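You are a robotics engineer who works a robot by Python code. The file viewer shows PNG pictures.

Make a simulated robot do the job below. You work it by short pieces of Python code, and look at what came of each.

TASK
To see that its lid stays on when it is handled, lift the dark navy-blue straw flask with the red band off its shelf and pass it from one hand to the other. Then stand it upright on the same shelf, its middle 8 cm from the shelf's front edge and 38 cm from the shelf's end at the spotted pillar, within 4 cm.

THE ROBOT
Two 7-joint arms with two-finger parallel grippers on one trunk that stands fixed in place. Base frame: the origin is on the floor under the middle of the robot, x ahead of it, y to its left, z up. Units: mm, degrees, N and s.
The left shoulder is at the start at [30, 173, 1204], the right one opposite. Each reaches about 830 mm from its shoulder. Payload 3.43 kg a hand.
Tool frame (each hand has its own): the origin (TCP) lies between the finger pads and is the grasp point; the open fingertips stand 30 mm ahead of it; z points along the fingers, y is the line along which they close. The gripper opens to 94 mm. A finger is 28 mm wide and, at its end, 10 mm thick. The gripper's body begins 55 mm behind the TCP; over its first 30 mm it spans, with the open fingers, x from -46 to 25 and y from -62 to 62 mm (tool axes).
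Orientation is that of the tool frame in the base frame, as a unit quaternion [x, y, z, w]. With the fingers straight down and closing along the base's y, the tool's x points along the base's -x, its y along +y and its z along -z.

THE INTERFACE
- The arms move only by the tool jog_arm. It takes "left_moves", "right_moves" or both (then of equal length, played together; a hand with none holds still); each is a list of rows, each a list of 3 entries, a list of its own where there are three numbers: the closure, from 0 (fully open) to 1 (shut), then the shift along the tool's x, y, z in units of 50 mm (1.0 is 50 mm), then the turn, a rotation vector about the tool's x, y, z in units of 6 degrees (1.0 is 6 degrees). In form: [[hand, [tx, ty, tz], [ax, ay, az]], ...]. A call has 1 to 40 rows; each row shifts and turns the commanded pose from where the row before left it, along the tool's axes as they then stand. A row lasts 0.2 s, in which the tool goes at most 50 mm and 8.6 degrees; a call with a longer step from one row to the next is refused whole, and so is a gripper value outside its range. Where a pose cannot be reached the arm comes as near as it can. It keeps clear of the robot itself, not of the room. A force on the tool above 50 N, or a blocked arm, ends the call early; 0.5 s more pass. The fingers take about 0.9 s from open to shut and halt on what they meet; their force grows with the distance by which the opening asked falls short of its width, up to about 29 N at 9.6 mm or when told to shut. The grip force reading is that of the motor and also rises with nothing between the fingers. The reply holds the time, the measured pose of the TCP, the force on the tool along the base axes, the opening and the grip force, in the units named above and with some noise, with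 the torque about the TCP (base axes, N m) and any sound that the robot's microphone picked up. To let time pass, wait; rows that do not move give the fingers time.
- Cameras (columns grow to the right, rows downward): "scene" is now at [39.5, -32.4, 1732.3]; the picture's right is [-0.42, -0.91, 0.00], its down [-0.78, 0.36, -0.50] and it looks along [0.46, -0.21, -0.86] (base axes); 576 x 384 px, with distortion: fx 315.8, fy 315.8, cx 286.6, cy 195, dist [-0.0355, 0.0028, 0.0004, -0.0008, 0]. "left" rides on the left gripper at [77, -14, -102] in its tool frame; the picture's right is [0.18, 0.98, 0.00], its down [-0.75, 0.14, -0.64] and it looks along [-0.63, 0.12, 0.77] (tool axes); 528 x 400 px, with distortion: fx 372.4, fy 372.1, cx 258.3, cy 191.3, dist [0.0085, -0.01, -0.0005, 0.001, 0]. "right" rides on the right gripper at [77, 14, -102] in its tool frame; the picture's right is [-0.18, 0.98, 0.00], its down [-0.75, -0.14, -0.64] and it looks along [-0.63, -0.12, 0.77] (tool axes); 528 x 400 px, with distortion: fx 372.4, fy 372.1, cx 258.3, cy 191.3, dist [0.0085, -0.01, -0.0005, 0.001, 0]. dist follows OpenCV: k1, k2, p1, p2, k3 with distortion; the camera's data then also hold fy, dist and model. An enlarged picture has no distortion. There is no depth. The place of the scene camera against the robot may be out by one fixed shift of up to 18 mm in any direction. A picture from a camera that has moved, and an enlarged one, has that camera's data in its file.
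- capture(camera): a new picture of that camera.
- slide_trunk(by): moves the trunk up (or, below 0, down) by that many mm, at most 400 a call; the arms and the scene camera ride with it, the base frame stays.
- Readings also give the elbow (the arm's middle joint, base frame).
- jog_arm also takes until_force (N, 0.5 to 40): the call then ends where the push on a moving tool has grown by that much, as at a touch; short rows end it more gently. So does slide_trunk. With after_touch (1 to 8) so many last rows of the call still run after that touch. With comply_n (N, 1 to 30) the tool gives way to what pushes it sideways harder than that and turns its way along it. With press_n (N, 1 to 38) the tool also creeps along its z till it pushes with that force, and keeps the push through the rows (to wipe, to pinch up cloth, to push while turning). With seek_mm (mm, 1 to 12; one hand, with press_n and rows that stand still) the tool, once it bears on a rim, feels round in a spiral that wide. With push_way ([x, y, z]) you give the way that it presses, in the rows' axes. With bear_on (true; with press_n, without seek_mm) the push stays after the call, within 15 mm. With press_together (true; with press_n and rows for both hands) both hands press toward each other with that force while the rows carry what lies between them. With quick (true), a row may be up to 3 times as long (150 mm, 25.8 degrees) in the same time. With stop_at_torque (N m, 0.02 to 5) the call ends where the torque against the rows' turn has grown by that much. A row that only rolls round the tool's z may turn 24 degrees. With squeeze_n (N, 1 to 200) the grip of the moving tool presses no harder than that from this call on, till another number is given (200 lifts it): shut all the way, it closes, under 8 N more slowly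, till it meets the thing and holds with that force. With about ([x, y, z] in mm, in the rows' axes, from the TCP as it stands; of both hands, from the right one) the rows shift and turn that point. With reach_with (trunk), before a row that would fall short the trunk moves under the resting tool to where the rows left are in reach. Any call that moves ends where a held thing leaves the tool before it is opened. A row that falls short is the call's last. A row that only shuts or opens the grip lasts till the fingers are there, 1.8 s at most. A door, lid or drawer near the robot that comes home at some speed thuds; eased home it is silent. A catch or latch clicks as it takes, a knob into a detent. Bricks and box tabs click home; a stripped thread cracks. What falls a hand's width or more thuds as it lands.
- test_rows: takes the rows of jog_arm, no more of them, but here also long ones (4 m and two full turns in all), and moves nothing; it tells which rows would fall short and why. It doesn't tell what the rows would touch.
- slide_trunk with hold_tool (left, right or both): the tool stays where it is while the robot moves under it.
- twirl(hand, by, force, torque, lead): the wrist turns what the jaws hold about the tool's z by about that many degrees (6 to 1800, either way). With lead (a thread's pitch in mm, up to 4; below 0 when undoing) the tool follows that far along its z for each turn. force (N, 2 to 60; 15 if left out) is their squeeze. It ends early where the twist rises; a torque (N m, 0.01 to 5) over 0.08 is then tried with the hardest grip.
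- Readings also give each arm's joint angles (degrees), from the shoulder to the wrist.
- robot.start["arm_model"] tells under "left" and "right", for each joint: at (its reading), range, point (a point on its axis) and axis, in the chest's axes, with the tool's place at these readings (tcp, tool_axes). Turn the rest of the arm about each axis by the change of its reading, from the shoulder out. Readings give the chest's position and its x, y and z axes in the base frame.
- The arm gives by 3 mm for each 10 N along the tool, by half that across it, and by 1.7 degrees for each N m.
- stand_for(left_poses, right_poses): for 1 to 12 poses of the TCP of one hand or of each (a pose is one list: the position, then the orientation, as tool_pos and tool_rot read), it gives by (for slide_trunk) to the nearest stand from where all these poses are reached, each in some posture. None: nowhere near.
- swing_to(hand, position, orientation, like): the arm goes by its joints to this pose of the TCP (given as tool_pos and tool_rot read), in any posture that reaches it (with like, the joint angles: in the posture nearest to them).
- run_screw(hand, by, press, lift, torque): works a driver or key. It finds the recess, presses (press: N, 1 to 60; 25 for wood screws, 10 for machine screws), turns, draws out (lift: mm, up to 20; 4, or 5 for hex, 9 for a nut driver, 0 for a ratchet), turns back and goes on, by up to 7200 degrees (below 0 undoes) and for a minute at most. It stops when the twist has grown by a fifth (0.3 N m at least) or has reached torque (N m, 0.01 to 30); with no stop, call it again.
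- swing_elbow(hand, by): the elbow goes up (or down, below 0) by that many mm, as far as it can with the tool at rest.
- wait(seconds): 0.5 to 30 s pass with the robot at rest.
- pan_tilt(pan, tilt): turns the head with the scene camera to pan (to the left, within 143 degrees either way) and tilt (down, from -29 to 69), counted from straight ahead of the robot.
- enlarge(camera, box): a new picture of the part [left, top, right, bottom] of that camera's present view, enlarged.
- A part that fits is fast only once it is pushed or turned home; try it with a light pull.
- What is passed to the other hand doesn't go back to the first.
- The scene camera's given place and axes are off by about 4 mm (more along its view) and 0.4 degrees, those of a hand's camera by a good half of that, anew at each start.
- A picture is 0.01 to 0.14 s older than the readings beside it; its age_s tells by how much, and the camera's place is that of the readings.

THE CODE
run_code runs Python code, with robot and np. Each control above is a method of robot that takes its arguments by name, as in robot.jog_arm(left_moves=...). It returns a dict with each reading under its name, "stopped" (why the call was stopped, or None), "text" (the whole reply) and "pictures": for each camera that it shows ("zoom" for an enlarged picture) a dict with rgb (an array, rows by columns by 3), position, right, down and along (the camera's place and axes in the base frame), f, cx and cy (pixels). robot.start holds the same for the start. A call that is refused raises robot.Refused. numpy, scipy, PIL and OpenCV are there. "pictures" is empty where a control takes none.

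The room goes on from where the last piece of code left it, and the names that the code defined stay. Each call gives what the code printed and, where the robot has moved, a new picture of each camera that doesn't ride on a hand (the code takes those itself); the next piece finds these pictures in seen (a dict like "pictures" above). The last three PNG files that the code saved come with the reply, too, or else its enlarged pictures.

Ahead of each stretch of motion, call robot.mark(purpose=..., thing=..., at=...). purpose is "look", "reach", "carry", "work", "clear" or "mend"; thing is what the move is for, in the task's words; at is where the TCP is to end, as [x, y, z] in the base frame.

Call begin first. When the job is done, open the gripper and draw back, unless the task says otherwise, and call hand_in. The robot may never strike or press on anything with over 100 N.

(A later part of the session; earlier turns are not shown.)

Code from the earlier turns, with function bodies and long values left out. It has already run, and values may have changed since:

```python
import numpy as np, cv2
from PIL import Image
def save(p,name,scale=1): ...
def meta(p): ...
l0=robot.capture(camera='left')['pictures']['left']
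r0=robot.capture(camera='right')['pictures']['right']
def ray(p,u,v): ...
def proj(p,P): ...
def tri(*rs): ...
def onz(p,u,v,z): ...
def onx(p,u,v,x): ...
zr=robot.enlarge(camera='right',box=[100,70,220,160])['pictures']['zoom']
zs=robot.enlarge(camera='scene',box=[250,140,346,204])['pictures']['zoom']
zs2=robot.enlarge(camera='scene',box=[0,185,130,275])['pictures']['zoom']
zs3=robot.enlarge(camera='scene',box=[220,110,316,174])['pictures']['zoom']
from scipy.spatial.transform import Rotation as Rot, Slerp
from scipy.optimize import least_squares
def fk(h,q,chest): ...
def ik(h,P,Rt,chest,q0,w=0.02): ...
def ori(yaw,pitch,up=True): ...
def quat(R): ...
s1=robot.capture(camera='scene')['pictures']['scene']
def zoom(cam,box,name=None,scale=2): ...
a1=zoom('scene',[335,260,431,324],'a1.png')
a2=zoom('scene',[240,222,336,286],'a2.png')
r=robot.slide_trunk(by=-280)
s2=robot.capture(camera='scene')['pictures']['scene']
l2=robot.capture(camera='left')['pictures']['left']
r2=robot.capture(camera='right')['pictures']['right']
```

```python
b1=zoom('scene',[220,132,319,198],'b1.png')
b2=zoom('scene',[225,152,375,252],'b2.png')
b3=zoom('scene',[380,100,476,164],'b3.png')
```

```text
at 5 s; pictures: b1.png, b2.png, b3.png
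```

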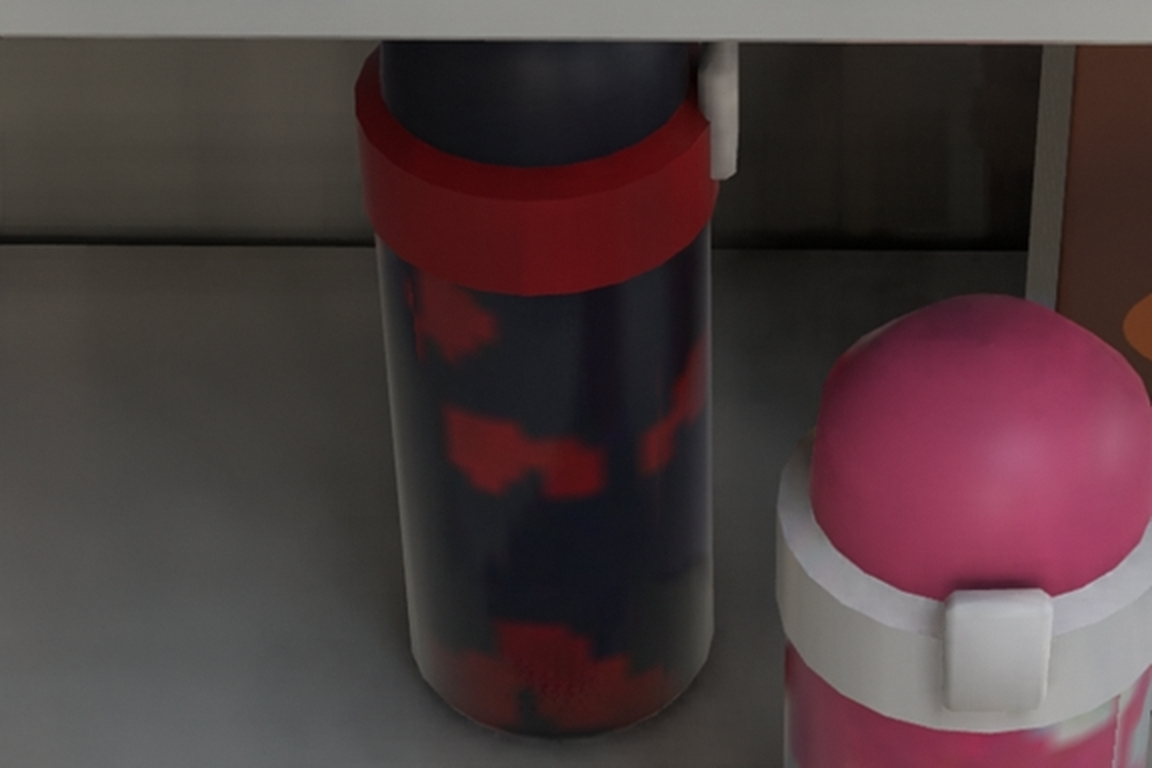

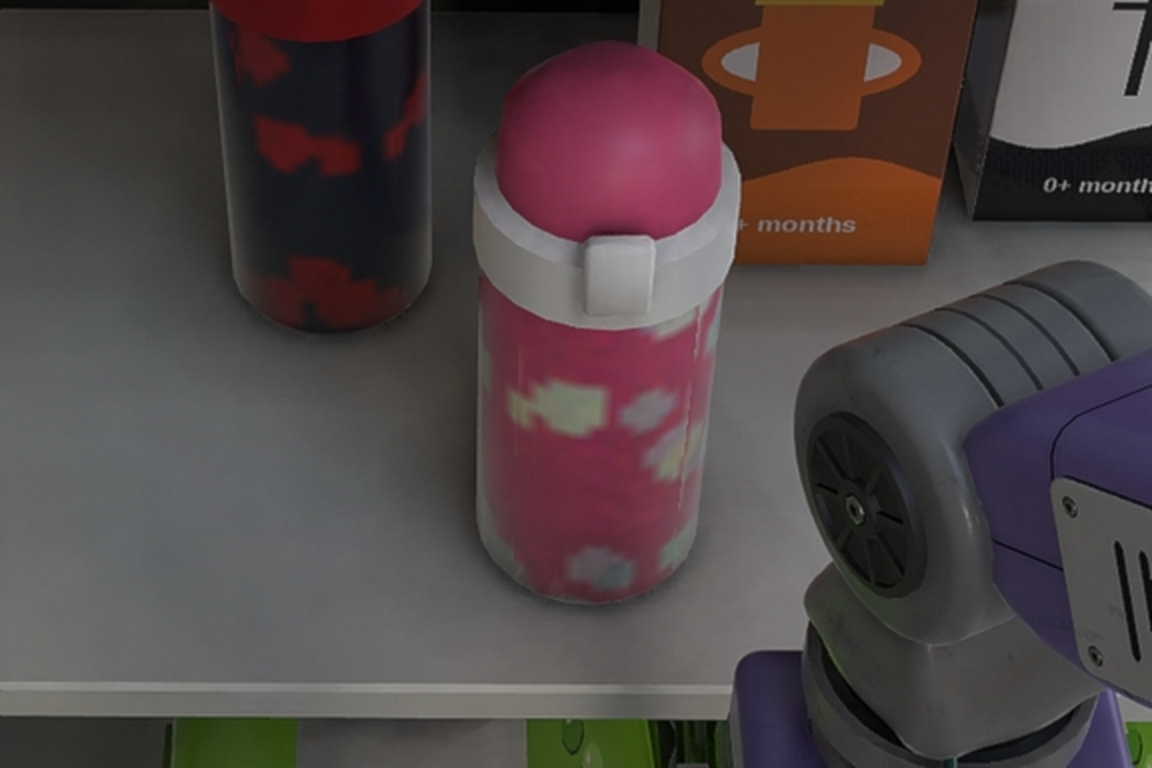

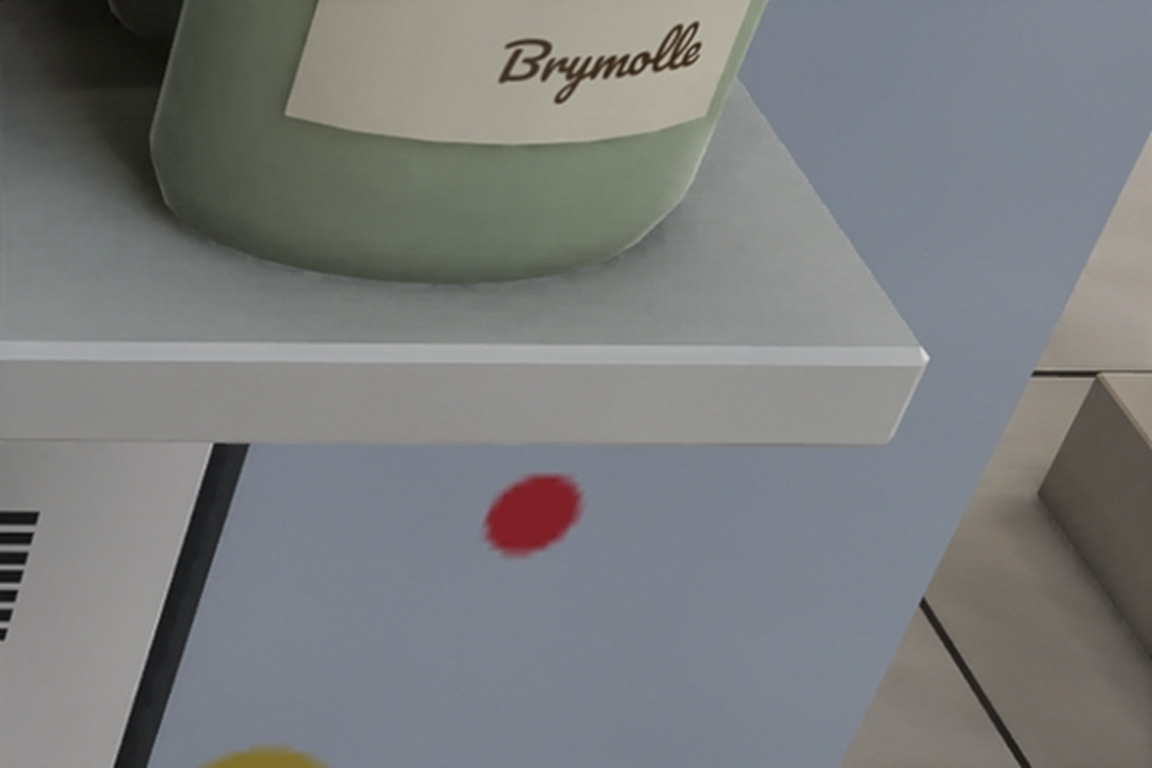

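```python
np.set_printoptions(precision=1)
def h(p,u,v): return ray(p,(u+.5)/2-.5,(v+.5)/2-.5)
def edge(r1,r2):
    (o1,d1),(o2,d2)=r1,r2
    t=np.linalg.solve(np.array([[d1[0],-d2[0]],[d1[2],-d2[2]]]),(o2-o1)[[0,2]]); return o1+d1*t[0],o2+d2*t[1]
print('edge',edge(h(a1,556,414),h(b2,700,688)))
print('upper edge',edge(h(a2,1000,77),h(b3,928,355)))
print('upper edge low',edge(h(a2,1000,128),h(b3,890,444)))
print('navy spot',tri(h(a2,408,187),h(b1,603,492)),tri(h(a2,345,325),h(b1,527,688)))
print('pink btn',tri(h(a2,728,445),h(b1,997,655)), 'hand ray', ray(r0,367,181))
print('pink spot',tri(h(a2,768,566),h(b2,648,410)))
P=tri(h(a2,768,566),h(b2,648,410))[0]; print(proj(r0,P)*2)
P=tri(h(a2,728,445),h(b1,997,655))[0]; print(proj(r0,P)*2)
print('box text',tri(h(a2,935,211),h(b2,779,225)))
# hand-camera only triangulation
print('label hand',tri(ray(l0,238.5,25),ray(l2,226.5,112),ray(r0,510,0)),tri(ray(l0,233.5,62.5),ray(l2,219,162),ray(r0,503.5,33)))
print('wipes shelf corner',tri(ray(r0,179,25),ray(r2,148.5,81)))
b4=zoom('scene',[170,250,266,314],'b4.png')
b5=zoom('scene',[295,240,400,315],'b5.png')
b6=zoom('scene',[110,230,206,294],'b6.png')
```

```text
edge (array([ 542. , -300.4,  832. ]), array([542. , -74.6, 832. ]))
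upper edge (array([ 543.1,  -88.5, 1162.8]), array([ 543.1, -307.1, 1162.8]))
upper edge low (array([ 542.6,  -89.8, 1147. ]), array([ 542.6, -307.2, 1147. ]))
navy spot (array([706.1,  40.9, 913. ]), [1.0, 1.0]) (array([701.7,  60.9, 853.7]), [0.7, 0.7])
pink btn (array([569.9, -41.3, 991.2]), [1.1, 1.1]) hand ray (array([ 334. , -110.1, 1263.9]), array([ 0.6,  0.2, -0.8]))
pink spot (array([574.1, -53.2, 931.2]), [0.9, 0.9])
[[703.1 305.1]]
[[753.2 365.9]]
box text (array([ 738.2, -113.2,  858.6]), [2.5, 2.5])
label hand (array([561.4, 273. , 581.5]), [2.6, 1.4, 4.0]) (array([617.3, 273.2, 585.1]), [1.0, 0.5, 1.1])
wipes shelf corner (array([ 535.5, -317.1,  439.9]), [0.3, 0.3])
at 5 s; pictures: b4.png, b5.png, b6.png
```

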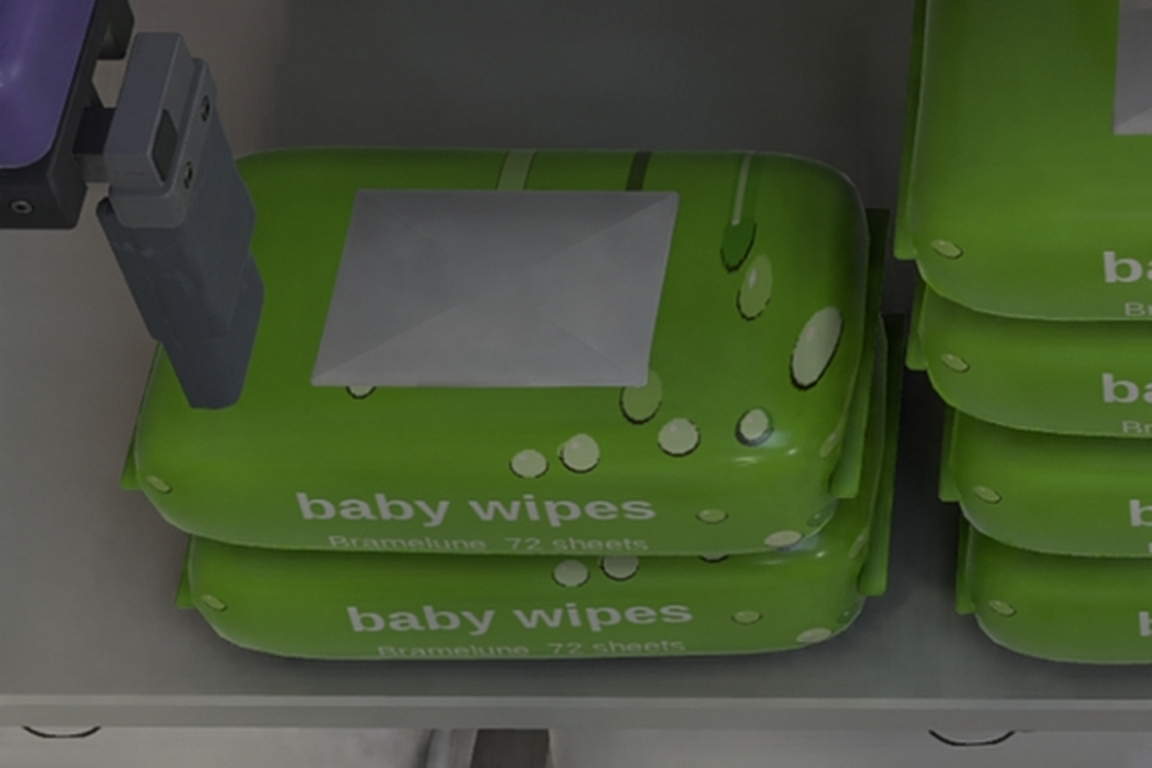

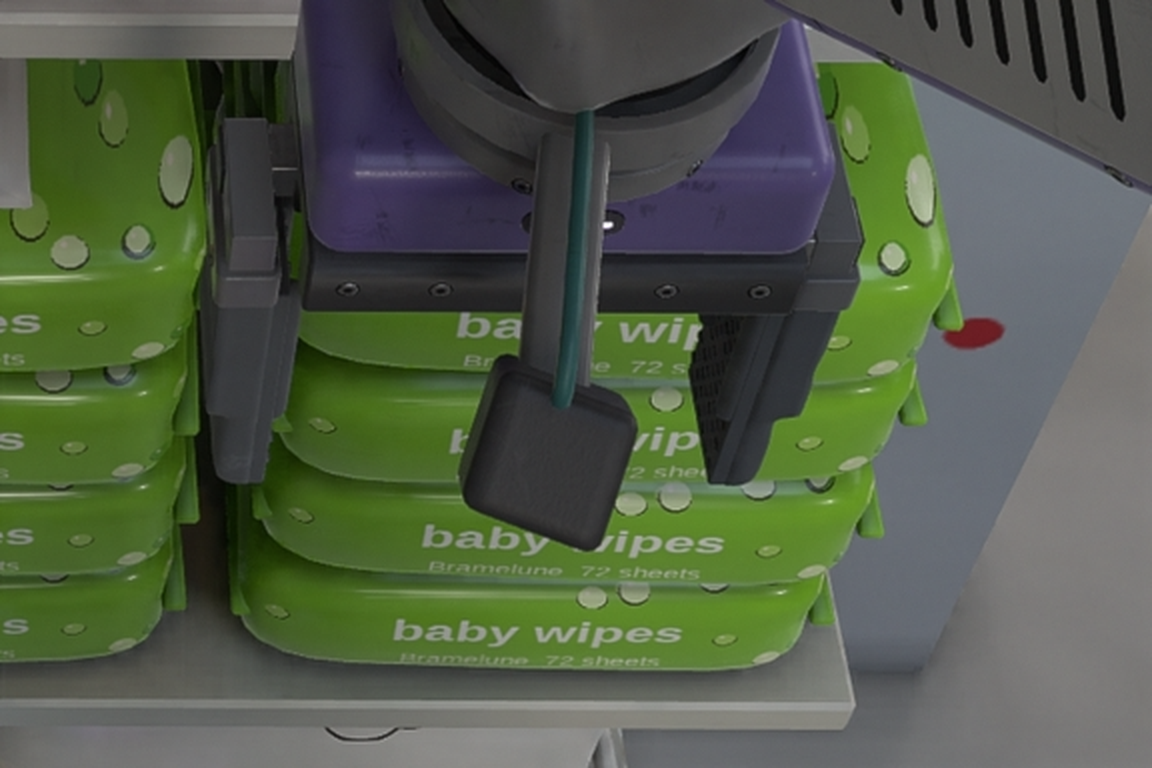

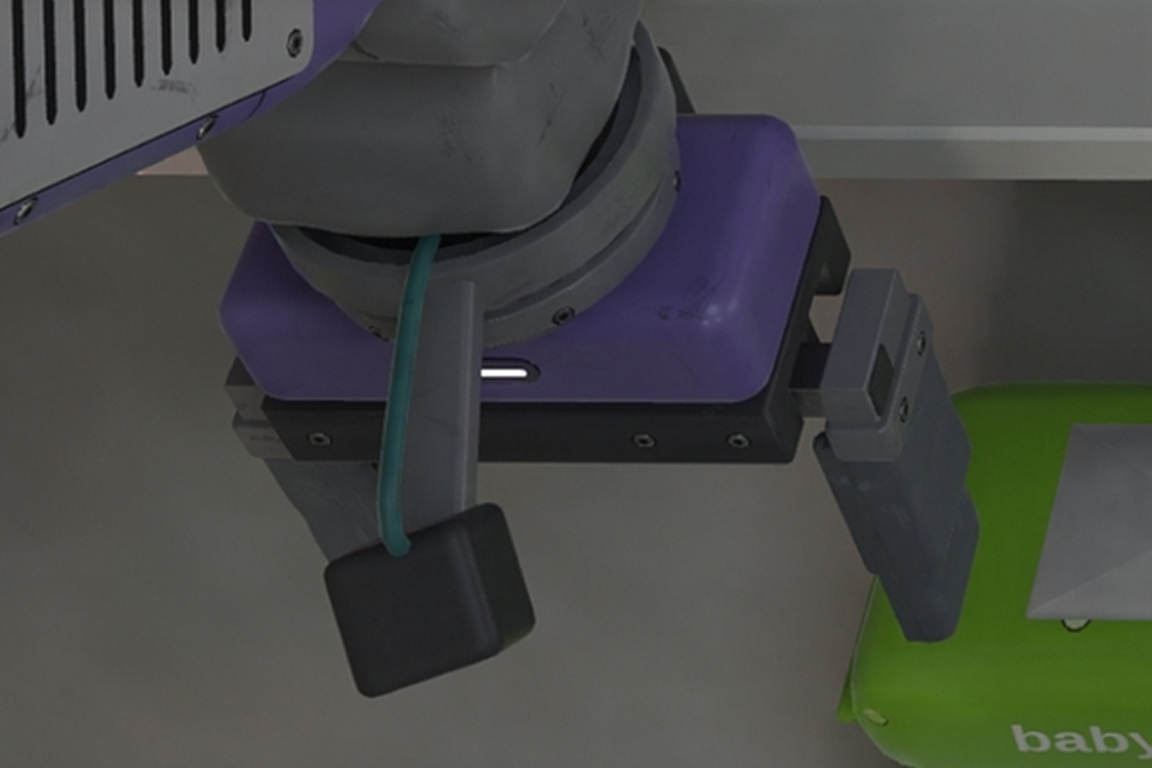

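```python
# screws on tool plane x=25 from hand pictures
Rd=np.diag([-1.,1,-1])
def hx(p,u,v,x):
    o,d=h(p,u,v); return o+d*(x-o[0])/d[0]
Lp0=np.array([461.4,284.5,1083.2]);Rp0=np.array([410.7,-123.9,1161.4])
scrL=np.array([hx(l0,u,v,461.4-25)-Lp0 for u,v in ((70,541),(305,567),(812,623),(997,645))])
scrR=np.array([hx(r0,u,v,410.7-25)-Rp0 for u,v in ((55,640),(240,620),(741,565),(973,540))])
print(scrL,scrR)
scr=(scrL+scrR)/2; scr[:,2]=scr[:,2].mean(); scr[:,1]=(scr[:,1]-scr[::-1,1])/2
Lp=np.array(r['left_tool_pos']);Rp=np.array(r['right_tool_pos'])
known=[(b5,760,291,Rp+scr[0]),(b5,667,291,Rp+scr[1]),(b5,441,289,Rp+scr[2]),(b5,348,289,Rp+scr[3]),
       (b6,738,441,Lp+scr[0]),(b6,643,440,Lp+scr[1]),(b6,318,439,Lp+scr[3]),
       (zs2,672,422,Lp0+scr[0]),(zs2,594,451,Lp0+scr[1]),(zs2,318,552,Lp0+scr[3]),
       (zs3,581,620,Rp0+scr[0]),(zs3,484,656,Rp0+scr[1]),(zs3,238,746,Rp0+scr[2])]
for p,u,v,P in known: print(proj(p,P)[0]*2+.5-[u,v])
pts={ 'btn':[('s',a2,728,445),('s',b1,997,655),('r',r0,735,360)],
 'spot':[('s',a2,768,566),('s',b2,648,410),('r',r0,684,299)],
 'corner':[('s',a1,556,414),('s',zs,563,527),('r',zr,277,399)],
 'lab1':[('s',b4,312,385),('l',l0,478,50),('l',l2,454,225),('r',r0,1020,0)],
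 'lab2':[('s',b4,357,190),('l',l0,467,125),('l',l2,438,324),('r',r0,1007,66)],
 'lab3':[('s',b4,679,193),('l',l0,356,105),('r',r0,901,86)],
 'lab4':[('s',b4,646,387),('l',l0,360,28),('r',r0,910,14)],
 'navy1':[('s',a2,408,187),('s',b1,603,492)],'navy2':[('s',a2,345,325),('s',b1,527,688)]}
names=list(pts)
def corr(p,c):
    q=dict(p); R=np.array([p['right'],p['down'],p['along']]).T
    R2=R@Rot.from_rotvec(np.radians(c[3:6])).as_matrix()
    q['right'],q['down'],q['along']=R2.T; q['position']=np.array(p['position'])+c[:3]; return q
def res(x):
    C={'s':x[:6],'l':x[6:12],'r':x[12:18]}; out=[x[:3]/10,x[3:6]/.3,x[6:9]/2,x[9:12]/.2,x[12:15]/2,x[15:18]/.2]
    for p,u,v,P in known:
        o,d=h(corr(p,C['s']),u,v); out.append(np.cross(P-o,d)/1.5)
    for i,n in enumerate(names):
        P=x[18+3*i:21+3*i]
        for c,p,u,v in pts[n]:
            o,d=h(corr(p,C[c]),u,v); out.append(np.cross(P-o,d)/1.)
    return np.concatenate(out)
x0=np.r_[np.zeros(18),np.concatenate([tri(*[h(p,u,v) for c,p,u,v in pts[n]])[0] for n in names])]
sol=least_squares(res,x0); np.set_printoptions(precision=2); print(sol.cost,sol.x[:18].reshape(3,6))
for i,n in enumerate(names): print(n,sol.x[18+3*i:21+3*i])
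CS=sol.x[:6]
def S(p): return corr(p,CS)
print('edge',edge(h(S(a1),556,414),h(S(b2),700,688)))
print('upper edge',edge(h(S(a2),1000,77),h(S(b3),928,355)))
```

```text
[[-25.  -38.2  65.3]
 [-25.  -20.3  65.3]
 [-25.   23.1  65.3]
 [-25.   40.7  65.4]] [[-25.  -37.9  66.4]
 [-25.  -20.2  66.4]
 [-25.   22.2  66.4]
 [-25.   39.6  66.5]]
[60.4 25.3]
[59.9 25.3]
[58.  27.3]
[57.5 27.3]
[43.1 43.8]
[43.2 44.8]
[42.3 45.8]
[27.7 18.4]
[27.9 18.5]
[29.  20.4]
[51.7 13. ]
[50.2 13.7]
[51.5 15.1]
12.010846536259821 [[-2.93 -8.66  3.54 -0.43  0.03 -0.3 ]
 [-0.1   0.95 -0.42  0.03 -0.01  0.06]
 [-0.91  0.53 -0.04  0.13  0.15 -0.1 ]]
btn [556.68 -50.21 997.94]
spot [561.96 -62.47 936.65]
corner [ 529.03 -308.62  839.36]
lab1 [558.74 274.33 583.18]
lab2 [614.02 273.51 587.89]
lab3 [614.37 185.09 587.58]
lab4 [556.02 185.33 586.19]
navy1 [692.33  31.18 917.29]
navy2 [686.94  50.69 859.13]
edge (array([ 531.6 , -310.12,  836.26]), array([531.6 , -83.77, 836.26]))
upper edge (array([ 531.45,  -97.07, 1168.87]), array([ 531.45, -310.7 , 1168.87]))
at 5 s; pictures: none, as the robot has not moved
```

```python
ZS=838.
def tang(p,u,v,c):
    o,d=h(p,u,v); n=np.array([-d[1],d[0]]); n/=np.linalg.norm(n); return (c-o[:2])@n
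def circ(p,u,v,c,z):
    o,d=h(p,u,v); P=o+d*(z-o[2])/d[2]; return np.linalg.norm(P[:2]-c)
def rs(x):
    c=x[:2];R=x[2];Rb=x[3];zb=x[4];zt=x[5]
    o=[abs(tang(S(p),u,v,c))-R for p,u,v in ((b1,377,250),(b1,410,640),(b1,712,240),(b1,714,620),(a2,233,130),(a2,499,130),(a2,245,260),(a2,500,250))]
    o+=[circ(S(p),u,v,c,ZS+3)-R+1 for p,u,v in ((b1,560,738),(b1,470,720),(b1,660,710),(a2,370,358),(a2,290,335),(a2,460,330))]
    o+=[abs(tang(S(b1),u,v,c))-Rb for u,v in ((356,100),(719,185))]
    o+=[circ(S(b1),u,v,c,zb)-Rb for u,v in ((535,295),(420,270),(660,268))]
    o+=[circ(S(b1),u,v,c,zt)-Rb for u,v in ((535,199),(420,178),(660,171))]
    return o
f=least_squares(rs,[720,45,33,35,960,980]); print(f.x,f.fun)
def rs2(x):
    c=x[:2];R=x[2]
    o=[abs(tang(S(p),u,v,c))-R for p,u,v in ((b2,479,290),(b2,477,510),(b2,722,300),(b2,698,520))]
    o+=[circ(S(p),u,v,c,ZS+3)-R+1 for p,u,v in ((b2,590,603),(b2,520,583),(b2,660,585))]
    return o
f2=least_squares(rs2,[600,-45,33]); print(f2.x)
print('pink top',hx(S(b2),610,41,f2.x[0]+20))
print('yellow',onz(l0,271,113,ZS+3))
```

```text
[ 724.63   44.17   37.87   39.65  980.23 1005.98] [-0.51  0.22  0.58  0.09  0.62 -0.88  0.66 -1.   -0.25  0.44 -0.18 -0.33  0.45  0.07 -0.75  0.49 -0.45 -0.32  0.89 -0.43 -0.32  0.89]
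[599.32 -48.85  37.87]
pink top [ 619.32  -48.86 1033.89]
yellow [562.1 318.  841. ]
at 5 s; pictures: none, as the robot has not moved
```

```python
from scipy.interpolate import CubicSpline, PchipInterpolator
from scipy.spatial.transform import RotationSpline
from scipy.spatial import cKDTree
np.set_printoptions(precision=1)
last=r
def pose(hand,rr=None):
    rr=rr or last
    return np.array(rr[hand+'_tool_pos'],float),Rot.from_quat(rr[hand+'_tool_rot']).as_matrix()
def bez(C,s):
    C=[np.array(c,float) for c in C]
    while len(C)>1: C=[a*(1-s)+b*s for a,b in zip(C[:-1],C[1:])]
    return C[0]
def ease(t): return 0.35*t+0.65*(3*t*t-2*t**3)
def sm(t): t=np.clip(t,0,1); return 3*t*t-2*t**3
def path(C,R0,R1,n,r0=0,r1=1):
    sl=Slerp([0,1],Rot.from_matrix([R0,R1])); out=[]
    for i in range(n+1):
        t=i/n; out.append((bez(C,ease(t)),sl(float(np.clip(ease(np.clip((t-r0)/(r1-r0),0,1)),0,1))).as_matrix()))
    return out
def rows(ps,g):
    out=[]
    for (p0,R0),(p1,R1) in zip(ps[:-1],ps[1:]):
        out.append([g,(R0.T@(p1-p0)/50).tolist(),(np.degrees(Rot.from_matrix(R0.T@R1).as_rotvec())/6).tolist()])
    return out
def boxpts(a,b,st=5):
    g=[np.linspace(a[i],b[i],max(2,int(abs(b[i]-a[i])/st)+1)) for i in range(3)]
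    return np.stack(np.meshgrid(*g),-1).reshape(-1,3)
def handpts(hand,gap):
    s=-1 if hand=='left' else 1; g=gap/2
    P=[boxpts([-14,g,-55],[14,g+15,5]),boxpts([-14,-g-15,-55],[14,-g,5]),boxpts([-14,g,5],[14,g+10,30]),boxpts([-14,-g-10,5],[14,-g,30]),
       boxpts([-25,-62,-110],[25,62,-55],8),boxpts([-46,-30,-110],[-25,30,-55],8)]
    c=np.array([77,14*s,-102]); A=np.array([[-.18*s,.98,0],[-.75,-.14*s,-.64],[-.63,-.12*s,.77]])
    P.append(c+boxpts([-16,-16,-28],[16,16,3],8)@A); P.append(boxpts([25,-8+7*s,-135],[80,8+7*s,-110],8))
    th=np.linspace(0,2*np.pi,24)
    for z in np.arange(-110,-255,-15): P.append(np.c_[45*np.cos(th),45*np.sin(th),np.full(24,z)])
    return np.vstack(P)
def dbox(P,a,b): return np.linalg.norm(np.maximum(np.maximum(np.array(a)-P,P-np.array(b)),0),axis=1).min()
def dcyl(P,c,R,z0,z1): return np.hypot(np.maximum(np.linalg.norm(P[:,:2]-c,axis=1)-R,0),np.maximum(np.maximum(z0-P[:,2],P[:,2]-z1),0)).min()
NAVY=np.array([724.6,44.2])
def clear(hand,ps,gap,navy=None,extra=None):
    H=handpts(hand,gap)
    if extra is not None: H=np.vstack([H,extra])
    P=np.vstack([H@R.T+p for p,R in ps])
    d=dict(shelf=dbox(P,[531,-310,820],[900,900,838]),upper=dbox(P,[531,-310,1150],[900,900,1170]),pink=dcyl(P,[599,-49],41,838,1050),yellow=dcyl(P,[600,325],41,838,1050),box=dbox(P,[720,-300,838],[820,-70,1050]))
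    if navy is not None: d['navy']=dcyl(P,navy,38,838,1050)
    return {k:round(float(v)) for k,v in d.items()}
RG=ori(-30,10,False); dG=np.array([np.cos(np.radians(30)),-np.sin(np.radians(30)),0])
G=np.r_[NAVY,ZS+116]-3*dG
PRE=G-125*dG+[0,0,4]
p,R=pose('left')
ps=path([p,[440,255,900],PRE-170*dG+[0,0,12],PRE],R,RG,20,0,0.78)
print(G,PRE,clear('left',ps,94,NAVY),clear('left',path([PRE,G],RG,RG,10),94,NAVY))
rw=rows(ps,0); print(max(np.linalg.norm(x[1]) for x in rw),max(np.linalg.norm(x[2]) for x in rw))
t=robot.test_rows(left_moves=rw); print(t['text'])
q=np.array(last['left_joint angles']); ch=np.array(last['chest position'])
for P_,R_ in ps[::2]:
    q,e=ik('left',P_,R_,ch,q); print(q,round(e,1))
```

```text
[722.   45.7 954. ] [613.7 108.2 958. ] {'shelf': 32, 'upper': 99, 'pink': 52, 'yellow': 54, 'box': 156, 'navy': 69} {'shelf': 28, 'upper': 110, 'pink': 41, 'yellow': 78, 'box': 50, 'navy': 9}
0.42292008321549024 1.1943372107180956
every row is in reach
[  4.   27.3  -8.  100.3 -20.9  50.6   2.1] 0.0
[  4.6  22.4  -6.9 105.3 -20.4  45.   -0.1] 0.0
[  6.5  15.4  -4.6 112.2 -17.8  35.7  -5.4] 0.0
[ 11.    8.6  -0.4 119.3  -8.7  24.4 -18. ] 0.0
[ 21.    4.    8.8 125.2  23.3  14.3 -53.6] 0.0
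[  23.1    3.2   10.3  128.7   85.6   16.  -119.3] 0.1
[  20.9    6.6    9.   129.3  113.2   26.3 -150. ] 0.0
[  18.4   12.7    9.1  126.4  123.7   34.9 -163. ] 0.0
[  15.3   18.9    9.8  120.9  128.9   37.3 -168.5] 0.0
[  11.9   23.8   10.2  114.5  132.2   34.1 -170.1] 0.0
[   9.9   27.5   10.4  109.6  133.7   32.  -170.8] 0.0
at 5 s; pictures: scene
```

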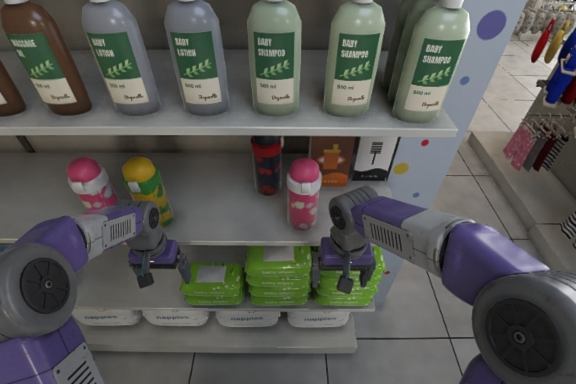

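```python
def jpath(hand,q1,n=20):
    q0=np.array(last[hand+'_joint angles']); ch=np.array(last['chest position'])
    return [fk(hand,q0+(q1-q0)*t,ch)[:2] for t in np.linspace(0,1,n+1)]
ch=np.array(last['chest position'])
for back,up in ((220,15),(260,20),(300,25),(330,25)):
    A=G-back*dG+[0,0,up]
    q,e=ik('left',A,RG,ch,[4,10,-8,125,-40,-25,2])
    jp=jpath('left',q); print(back,A,q,round(e,1),clear('left',jp,94,NAVY),fk('left',q,ch)[2][3]); print(np.array([a for a,b in jp[::4]]))
    q2,e=ik('left',G,RG,ch,q); print('  grasp',q2,fk('left',q2,ch)[2][3])
```

```text
220 [531.5 155.7 969. ] [  6.   13.2  -3.3 125.8 -55.4 -40.9  17.2] 0.0 {'shelf': 0, 'upper': 105, 'pink': 114, 'yellow': 0, 'box': 247, 'navy': 146} [ 137.5  289.4 1206.4]
[[461.1 283.6 802.3]
 [500.5 285.  810.8]
 [533.7 271.2 835.3]
 [553.6 242.1 872.5]
 [554.1 201.4 918.6]
 [531.5 155.7 969. ]]
  grasp [ -4.5  46.    1.   79.8 -52.5 -23.8  24. ] [ 286.2  220.5 1117.1]
260 [496.8 175.7 974. ] [  6.9   7.2  -6.7 131.2 -60.8 -43.2  20.1] 0.0 {'shelf': 0, 'upper': 105, 'pink': 149, 'yellow': 0, 'box': 284, 'navy': 178} [ 104.8  292.5 1215.5]
[[461.1 283.6 802.3]
 [494.9 293.9 813.4]
 [522.1 286.7 840.2]
 [535.2 261.6 878.8]
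 [528.1 222.2 924.8]
 [496.8 175.7 974. ]]
  grasp [ -6.2  46.   -1.7  79.8 -52.8 -24.8  26. ] [ 285.7  214.9 1119.2]
300 [462.2 195.7 979. ] [  7.7   1.2 -10.9 135.9 -67.4 -45.2  23.6] 0.0 {'shelf': 0, 'upper': 104, 'pink': 185, 'yellow': 0, 'box': 320, 'navy': 211} [  70.7  293.7 1221.6]
[[461.1 283.6 802.3]
 [489.8 304.5 816.7]
 [511.  304.9 846.3]
 [517.3 283.6 886.3]
 [502.3 244.5 931.9]
 [462.2 195.7 979. ]]
  grasp [ -8.1  46.1  -4.8  79.8 -53.  -26.   28.1] [ 285.1  208.7 1121.1]
330 [436.2 210.7 979. ] [  8.7  -2.8 -14.3 139.  -72.7 -47.2  25.8] 0.0 {'shelf': 0, 'upper': 104, 'pink': 212, 'yellow': 18, 'box': 347, 'navy': 235} [  47.5  293.8 1223.8]
[[461.1 283.6 802.3]
 [486.  313.5 818.4]
 [502.5 320.  849.4]
 [503.5 301.6 889.5]
 [482.6 262.1 933.9]
 [436.2 210.7 979. ]]
  grasp [ -9.3  46.2  -6.8  79.8 -53.1 -26.8  29.4] [ 284.8  204.4 1122.3]
at 5 s; pictures: none, as the robot has not moved
```

```python
out=[]
for x in (390,420,450):
  for y in (150,200):
    for z in (960,1000):
      for yaw in (-10,-30):
        for pt in (15,25,35):
            A=np.array([x,y,z]); q,e=ik('left',A,ori(yaw,pt,False),ch,[4,10,-8,125,-30,-25,2])
            c=clear('left',jpath('left',q,12),94); out.append((min(c['shelf'],c['yellow']),c['shelf'],c['yellow'],x,y,z,yaw,pt,q.round().tolist()))
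out.sort(key=lambda a:-a[0])
for o in out[:30]: print(o)
print(clear('left',[pose('left')],94))
```

```text
(31, 31, 52, 390, 150, 960, -10, 25, [16.0, -14.0, 24.0, 147.0, 14.0, -15.0, -27.0])
(31, 31, 52, 390, 150, 960, -10, 35, [36.0, -20.0, 41.0, 146.0, -14.0, -5.0, 4.0])
(31, 31, 52, 390, 150, 960, -30, 25, [-5.0, -13.0, -11.0, 147.0, -70.0, -20.0, 32.0])
(31, 31, 52, 390, 150, 960, -30, 35, [-45.0, -18.0, -39.0, 142.0, -23.0, 7.0, -15.0])
(31, 31, 52, 390, 150, 1000, -10, 25, [24.0, -23.0, 31.0, 147.0, -6.0, -10.0, -5.0])
(31, 31, 52, 390, 150, 1000, -10, 35, [22.0, -22.0, 31.0, 141.0, -27.0, 6.0, 17.0])
(31, 31, 52, 390, 150, 1000, -30, 35, [-37.0, -20.0, -27.0, 137.0, -13.0, 15.0, -20.0])
(31, 31, 52, 390, 200, 960, -10, 25, [-4.0, -16.0, -7.0, 147.0, -10.0, -12.0, -15.0])
(31, 31, 52, 390, 200, 960, -10, 35, [13.0, -18.0, 11.0, 145.0, -25.0, -2.0, 4.0])
(31, 31, 52, 390, 200, 1000, -10, 15, [-11.0, -20.0, -13.0, 147.0, -12.0, -17.0, -15.0])
(31, 31, 52, 390, 200, 1000, -10, 25, [8.0, -22.0, 6.0, 147.0, -24.0, -8.0, 3.0])
(31, 31, 52, 390, 200, 1000, -10, 35, [3.0, -21.0, 5.0, 140.0, -27.0, 9.0, 7.0])
(31, 31, 52, 390, 200, 1000, -30, 35, [-42.0, -25.0, -39.0, 134.0, -12.0, 20.0, -30.0])
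(31, 31, 52, 420, 150, 960, -10, 35, [49.0, -16.0, 53.0, 142.0, -11.0, -5.0, 1.0])
(31, 31, 52, 420, 150, 1000, -10, 35, [33.0, -17.0, 40.0, 137.0, -28.0, 4.0, 18.0])
(31, 31, 52, 420, 150, 1000, -30, 35, [-44.0, -15.0, -36.0, 132.0, -7.0, 13.0, -27.0])
(31, 31, 52, 420, 200, 960, -10, 25, [9.0, -11.0, 4.0, 146.0, -14.0, -19.0, -10.0])
(31, 31, 52, 420, 200, 960, -10, 35, [21.0, -12.0, 18.0, 140.0, -22.0, -3.0, 1.0])
(31, 31, 52, 420, 200, 1000, -10, 25, [11.0, -16.0, 9.0, 142.0, -20.0, -10.0, -1.0])
(31, 31, 52, 420, 200, 1000, -10, 35, [7.0, -15.0, 8.0, 135.0, -29.0, 7.0, 9.0])
(31, 31, 52, 420, 200, 1000, -30, 35, [-50.0, -21.0, -47.0, 129.0, -9.0, 19.0, -33.0])
(31, 31, 52, 450, 200, 1000, -10, 35, [10.0, -10.0, 11.0, 131.0, -33.0, 6.0, 13.0])
(31, 31, 51, 450, 200, 1000, -30, 35, [-64.0, -18.0, -61.0, 124.0, -9.0, 19.0, -33.0])
(30, 30, 52, 390, 200, 960, -10, 15, [-14.0, -14.0, -22.0, 147.0, -24.0, -24.0, -7.0])
(30, 30, 52, 420, 150, 1000, -10, 25, [31.0, -17.0, 37.0, 143.0, -1.0, -12.0, -10.0])
(30, 30, 52, 450, 200, 960, -10, 35, [34.0, -7.0, 31.0, 135.0, -14.0, -3.0, -6.0])
(29, 29, 52, 450, 150, 960, -10, 35, [68.0, -13.0, 72.0, 136.0, -12.0, -6.0, 2.0])
(27, 27, 52, 450, 150, 1000, -10, 35, [5.0, -7.0, 17.0, 132.0, -76.0, 12.0, 63.0])
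(27, 27, 52, 450, 150, 1000, -30, 35, [-49.0, -9.0, -44.0, 127.0, 9.0, 13.0, -43.0])
(26, 26, 52, 420, 200, 1000, -10, 15, [4.0, -14.0, 0.0, 147.0, -19.0, -26.0, -6.0])
{'shelf': 32, 'upper': 105, 'pink': 254, 'yellow': 54, 'box': 375}
at 5 s; pictures: none, as the robot has not moved
```

```python
q0=np.array(last['left_joint angles'])
qm,e=ik('left',np.array([455,235,935]),ori(-10,25,False),ch,[5,0,-5,135,-20,-15,0]); print(qm,e)
qa,e=ik('left',G-215*dG+[0,0,12],ori(-24,12,False),ch,[5,12,-4,128,-40,-35,10]); print(qa,e)
qp,e=ik('left',PRE,RG,ch,[3,28,-2,110,-50,-35,18]); print(qp,e)
q1=q0+[0,-12,0,12,0,-12,0]
cs=PchipInterpolator([0,.2,.55,.8,1],[q0,q1,qm,qa,qp])
p,R=pose('left'); n=24
qs=[cs(ease(i/n)) for i in range(n+1)]
ps=[fk('left',q,ch)[:2] for q in qs]; ps[0]=(p,R); ps[-1]=(PRE,RG)
for q,(a,b) in zip(qs,ps): print(q,a,b[:,2]*100)
print(clear('left',ps,94,NAVY))
rw=rows(ps,0); print(max(np.linalg.norm(x[1]) for x in rw),max(np.linalg.norm(x[2]) for x in rw))
t=robot.test_rows(left_moves=rw); print(t.keys(),t['text'])
for s in (1,-1):
    print(s,robot.test_rows(left_moves=rw+[[0,[0,0,0],[0,0,s*20/6]]]*14)['text'])
```

```text
[  6.1  -2.1  -6.8 140.4 -29.8 -23.7  -0.8] 0.003878826956596886
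[  3.   12.7  -2.5 127.4 -40.9 -36.5   7.6] 0.0004981245796085667
[  0.4  27.2  -1.4 109.6 -48.  -35.4  14.9] 0.001199380721646718
[  3.9  27.6  -8.  100.1 -20.9  50.6   2.2] [459.9 284.5 803.6] [   0.    0. -100.]
[  3.9  26.5  -8.  101.  -20.9  50.2   2.2] [458.3 284.3 806.5] [   0.9   -0.2 -100. ]
[  3.9  25.   -8.  102.4 -20.9  49.4   2.2] [455.1 285.  811.7] [   2.6   -0.5 -100. ]
[  3.9  23.1  -8.  104.  -20.9  48.    2.2] [452.  285.4 817.7] [  5.3  -0.9 -99.9]
[  3.9  21.   -8.  106.1 -20.9  45.9   2.2] [449.3 285.5 824.1] [  9.1  -1.4 -99.6]
[  3.9  18.7  -8.  108.5 -20.9  43.1   2.2] [447.  284.8 830.5] [ 13.8  -2.1 -99. ]
[  3.9  16.2  -8.  111.4 -20.9  39.5   2.2] [444.6 283.1 836.6] [ 19.3  -2.9 -98.1]
[  4.   13.5  -8.  114.9 -21.1  34.6   2.1] [442.8 280.3 842.3] [ 26.5  -3.9 -96.4]
[  4.2  10.3  -7.9 119.6 -21.7  26.3   1.8] [444.  276.2 849.5] [ 37.7  -5.  -92.5]
[  4.6   6.8  -7.8 125.2 -22.9  15.6   1.2] [447.  270.1 860.6] [ 51.4  -6.4 -85.6]
[  5.1   3.4  -7.6 130.8 -24.4   3.6   0.5] [449.7 261.7 877. ] [ 65.3  -8.4 -75.3]
[  5.6   0.5  -7.4 135.8 -26.2  -8.2  -0.1] [451.  251.6 897.5] [ 77.  -10.8 -62.8]
[  5.9  -1.5  -7.1 139.3 -28.1 -18.   -0.6] [451.8 241.8 918.9] [ 85.2 -13.5 -50.6]
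[  6.1  -2.1  -6.8 140.4 -30.  -24.1  -0.8] [455.6 234.4 936.3] [ 89.5 -15.9 -41.6]
[  5.8  -0.7  -6.1 139.3 -32.1 -28.2   0. ] [467.8 223.3 949.6] [ 91.6 -19.7 -34.9]
[  5.1   2.4  -5.  136.7 -34.6 -31.8   1.8] [486.1 205.3 959.7] [ 92.3 -25.3 -29. ]
[  4.3   6.3  -3.9 133.4 -37.1 -34.5   4. ] [505.9 184.1 965.7] [ 91.7 -31.4 -24.4]
[  3.5  10.1  -2.9 129.9 -39.4 -36.1   6.2] [524.1 164.4 967.3] [ 90.4 -36.8 -21.6]
[  2.9  13.4  -2.4 126.7 -41.3 -36.5   7.9] [539.2 150.4 965.3] [ 89.1 -40.5 -20.7]
[  2.3  16.3  -2.1 123.4 -43.  -36.5   9.5] [554.  139.6 963.5] [ 87.9 -43.2 -20.1]
[  1.8  19.1  -1.8 120.  -44.4 -36.4  10.9] [568.9 130.3 962.4] [ 87.1 -45.3 -19.3]
[  1.3  21.7  -1.6 116.8 -45.7 -36.2  12.2] [583.  122.5 961.5] [ 86.4 -46.9 -18.5]
[  1.   23.9  -1.5 113.9 -46.7 -36.   13.3] [595.5 116.3 960.4] [ 85.9 -48.  -18. ]
[  0.6  25.8  -1.4 111.4 -47.5 -35.7  14.2] [605.9 111.5 959.2] [ 85.5 -48.8 -17.6]
[  0.4  27.2  -1.4 109.6 -48.  -35.4  14.9] [613.7 108.2 958. ] [ 85.3 -49.2 -17.4]
{'shelf': 32, 'upper': 98, 'pink': 52, 'yellow': 54, 'box': 156, 'navy': 69}
0.5918933104002789 1.6877784788252583
dict_keys(['stopped', 'text', 'every row is in reach', 'pictures']) every row is in reach
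1 every row is in reach
-1 every row is in reach
at 5 s; pictures: scene
```

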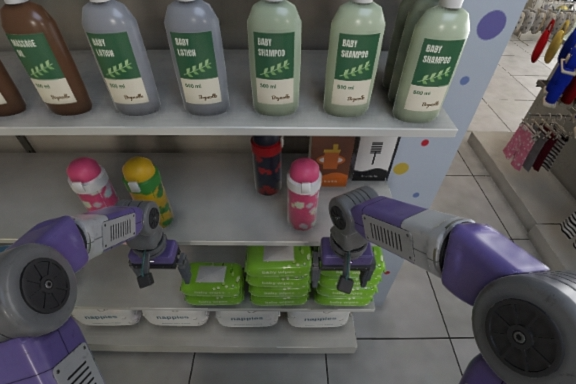

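```python
def resample(dense,n,wr=6.0):
    s=[0]
    for (a,A),(b,B) in zip(dense[:-1],dense[1:]): s.append(s[-1]+np.hypot(np.linalg.norm(b-a),wr*np.degrees(Rot.from_matrix(A.T@B).magnitude()))+1e-6)
    s=np.array(s)/s[-1]; P=np.array([a for a,A in dense]); sl=Slerp(s,Rot.from_matrix([A for a,A in dense]))
    ts=np.clip([ease(i/n) for i in range(n+1)],0,1)
    return [(np.array([np.interp(t,s,P[:,k]) for k in range(3)]),sl(t).as_matrix()) for t in ts]
A1=G-205*dG+[0,0,10]; RA=ori(-27,11,False)
qa,e=ik('left',A1,RA,ch,[5,12,-4,128,-40,-35,10]); print(qa)
cs=PchipInterpolator([0,.25,.68,1],[q0,q1,qm,qa])
dense=[fk('left',cs(t),ch)[:2] for t in np.linspace(0,1,120)]
ps=resample(dense,17); ps[0]=pose('left'); ps[-1]=(A1,RA)
rw=rows(ps,0); print(clear('left',ps,94,NAVY),max(np.linalg.norm(x[1]) for x in rw),max(np.linalg.norm(x[2]) for x in rw))
assert max(np.linalg.norm(x[2]) for x in rw)<1.42 and min(clear('left',ps,94,NAVY).values())>25
robot.mark(purpose='reach',thing='dark navy-blue straw flask with the red band',at=G.tolist())
last=robot.jog_arm(left_moves=rw); print(last['text'])
l3=robot.capture(camera='left')['pictures']['left']; save(l3,'l3.png',2)
s3=robot.capture(camera='scene')['pictures']['scene']; save(s3,'s3.png',2)
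```

```text
[  4.5  15.   -1.9 124.9 -46.8 -38.1  11.4]
{'shelf': 32, 'upper': 98, 'pink': 101, 'yellow': 54, 'box': 231, 'navy': 141} 0.5295259218778468 1.2681778161612125
time: 9.1
left_tool_pos: [545.6, 145.0, 961.0]
left_tool_rot: [0.182, 0.751, -0.148, 0.618]
left_wrist_force: [-0.1, -0.2, -0.8]
left_moment: [0.03, 0.03, -0.01]
left_finger_gap: 93.8
left_gripper_force: 0.0
left_joint angles: [1.6, 15.7, -4.7, 124.7, -46.1, -38.8, 11.2]
left_elbow: [149.1, 282.9, 1204.8]
right_tool_pos: [409.5, -125.9, 882.3]
right_tool_rot: [0.0, 1.0, 0.0, 0.0]
right_wrist_force: [0.3, -0.2, 1.1]
right_moment: [-0.01, 0.0, -0.05]
right_finger_gap: 93.9
right_gripper_force: 0.0
right_joint angles: [-17.5, 19.1, -3.1, 109.2, -21.6, 58.8, 27.0]
right_elbow: [163.9, -234.1, 1214.7]
left joints allow a turn about the tool's z of: [290.0, -340.0]
trunk travel left (down, up): [-41.0, 369.0]
chest position: [0.4, -1.6, 923.5]
chest axes: [[1.0, 0.0, 0.0], [0.0, 1.0, 0.0002], [0.0, -0.0002, 1.0]]
head pan, tilt: [0.0, 45.0]
at 9 s; pictures: scene, l3.png, s3.png
```

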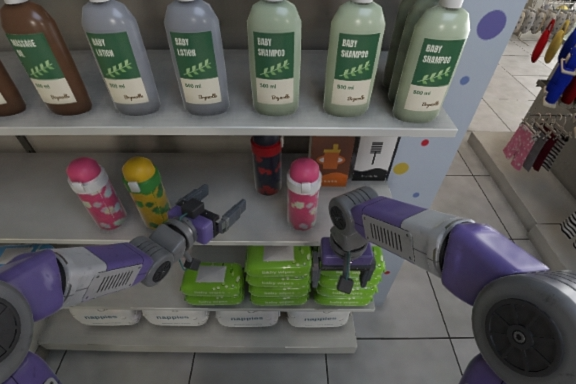

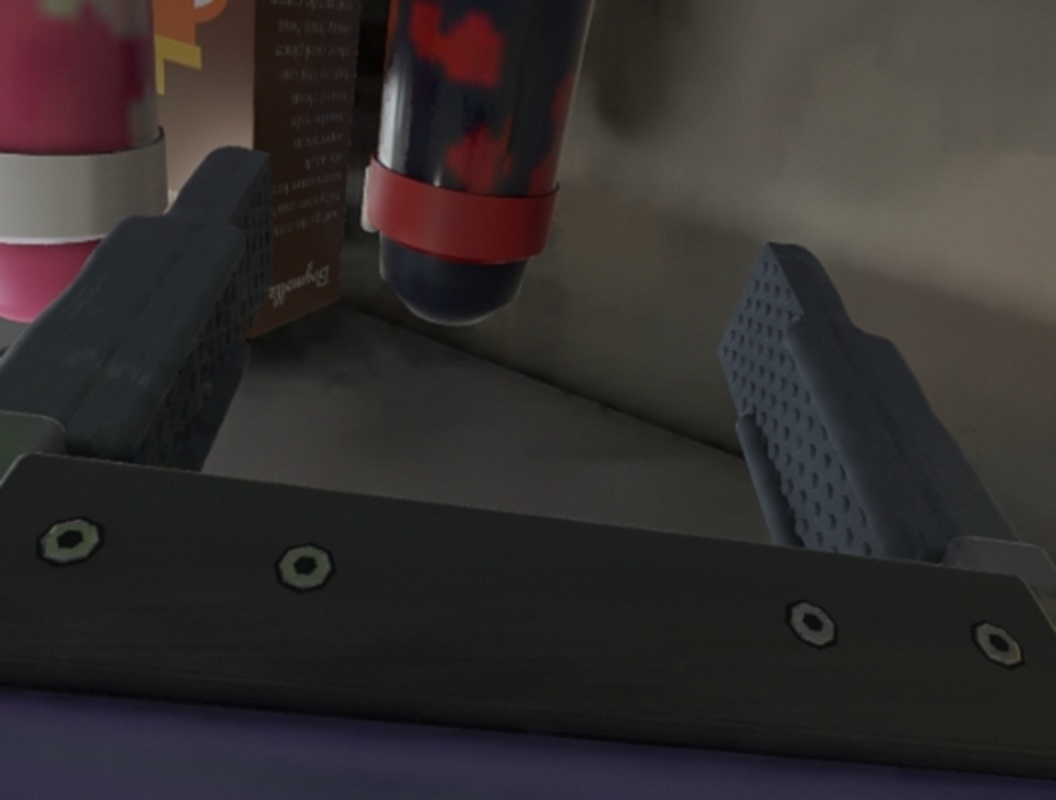

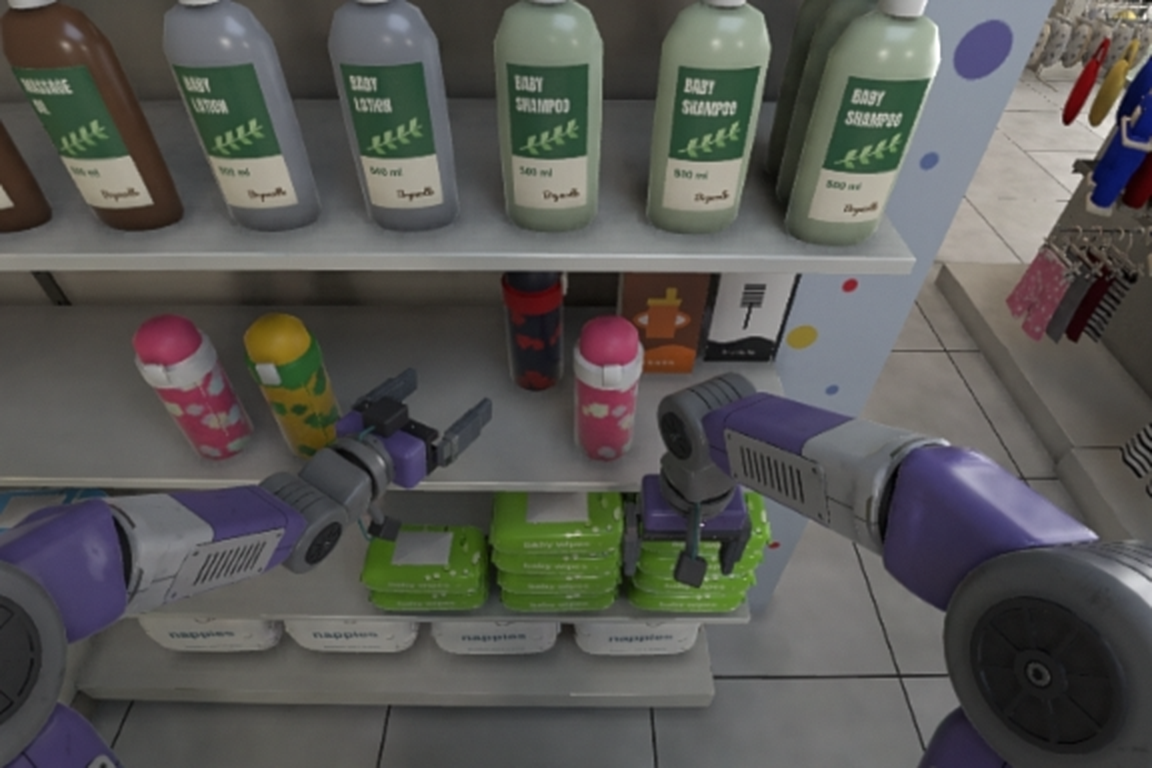

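```python
def overlay(p,name,curves,scale=2):
    im=cv2.resize(p['rgb'],None,fx=scale,fy=scale,interpolation=cv2.INTER_CUBIC)
    im=(255*(im/255.)**0.7).astype(np.uint8)
    for C in curves:
        for u,v in (proj(p,C)+.5)*scale-.5:
            if abs(u)<5000 and abs(v)<5000: cv2.circle(im,(int(round(u)),int(round(v))),1,(0,255,0),-1)
    Image.fromarray(im).save(name)
def ring(c,R,z):
    th=np.linspace(0,2*np.pi,72); return np.c_[c[0]+R*np.cos(th),c[1]+R*np.sin(th),np.full(72,z)]
c1=zoom('left',[120,0,344,170])
overlay(c1,'c1.png',[ring(NAVY,39.65,980.2),ring(NAVY,39.65,1006),ring(NAVY,37.9,930)])
c2=zoom('scene',[135,175,279,271],'c2.png')
p,R=pose('left')
overlay(S(c2),'c2.png',[boxpts([-46,-15,-85],[-46,15,-55],5)@R.T+p,boxpts([-14,-47,30],[14,-47,30],2)@R.T+p,boxpts([-14,47,30],[14,47,30],2)@R.T+p,np.array([[77,-14,-102]])@R.T+p])
```

```text
at 9 s; pictures: c1.png, c2.png
```

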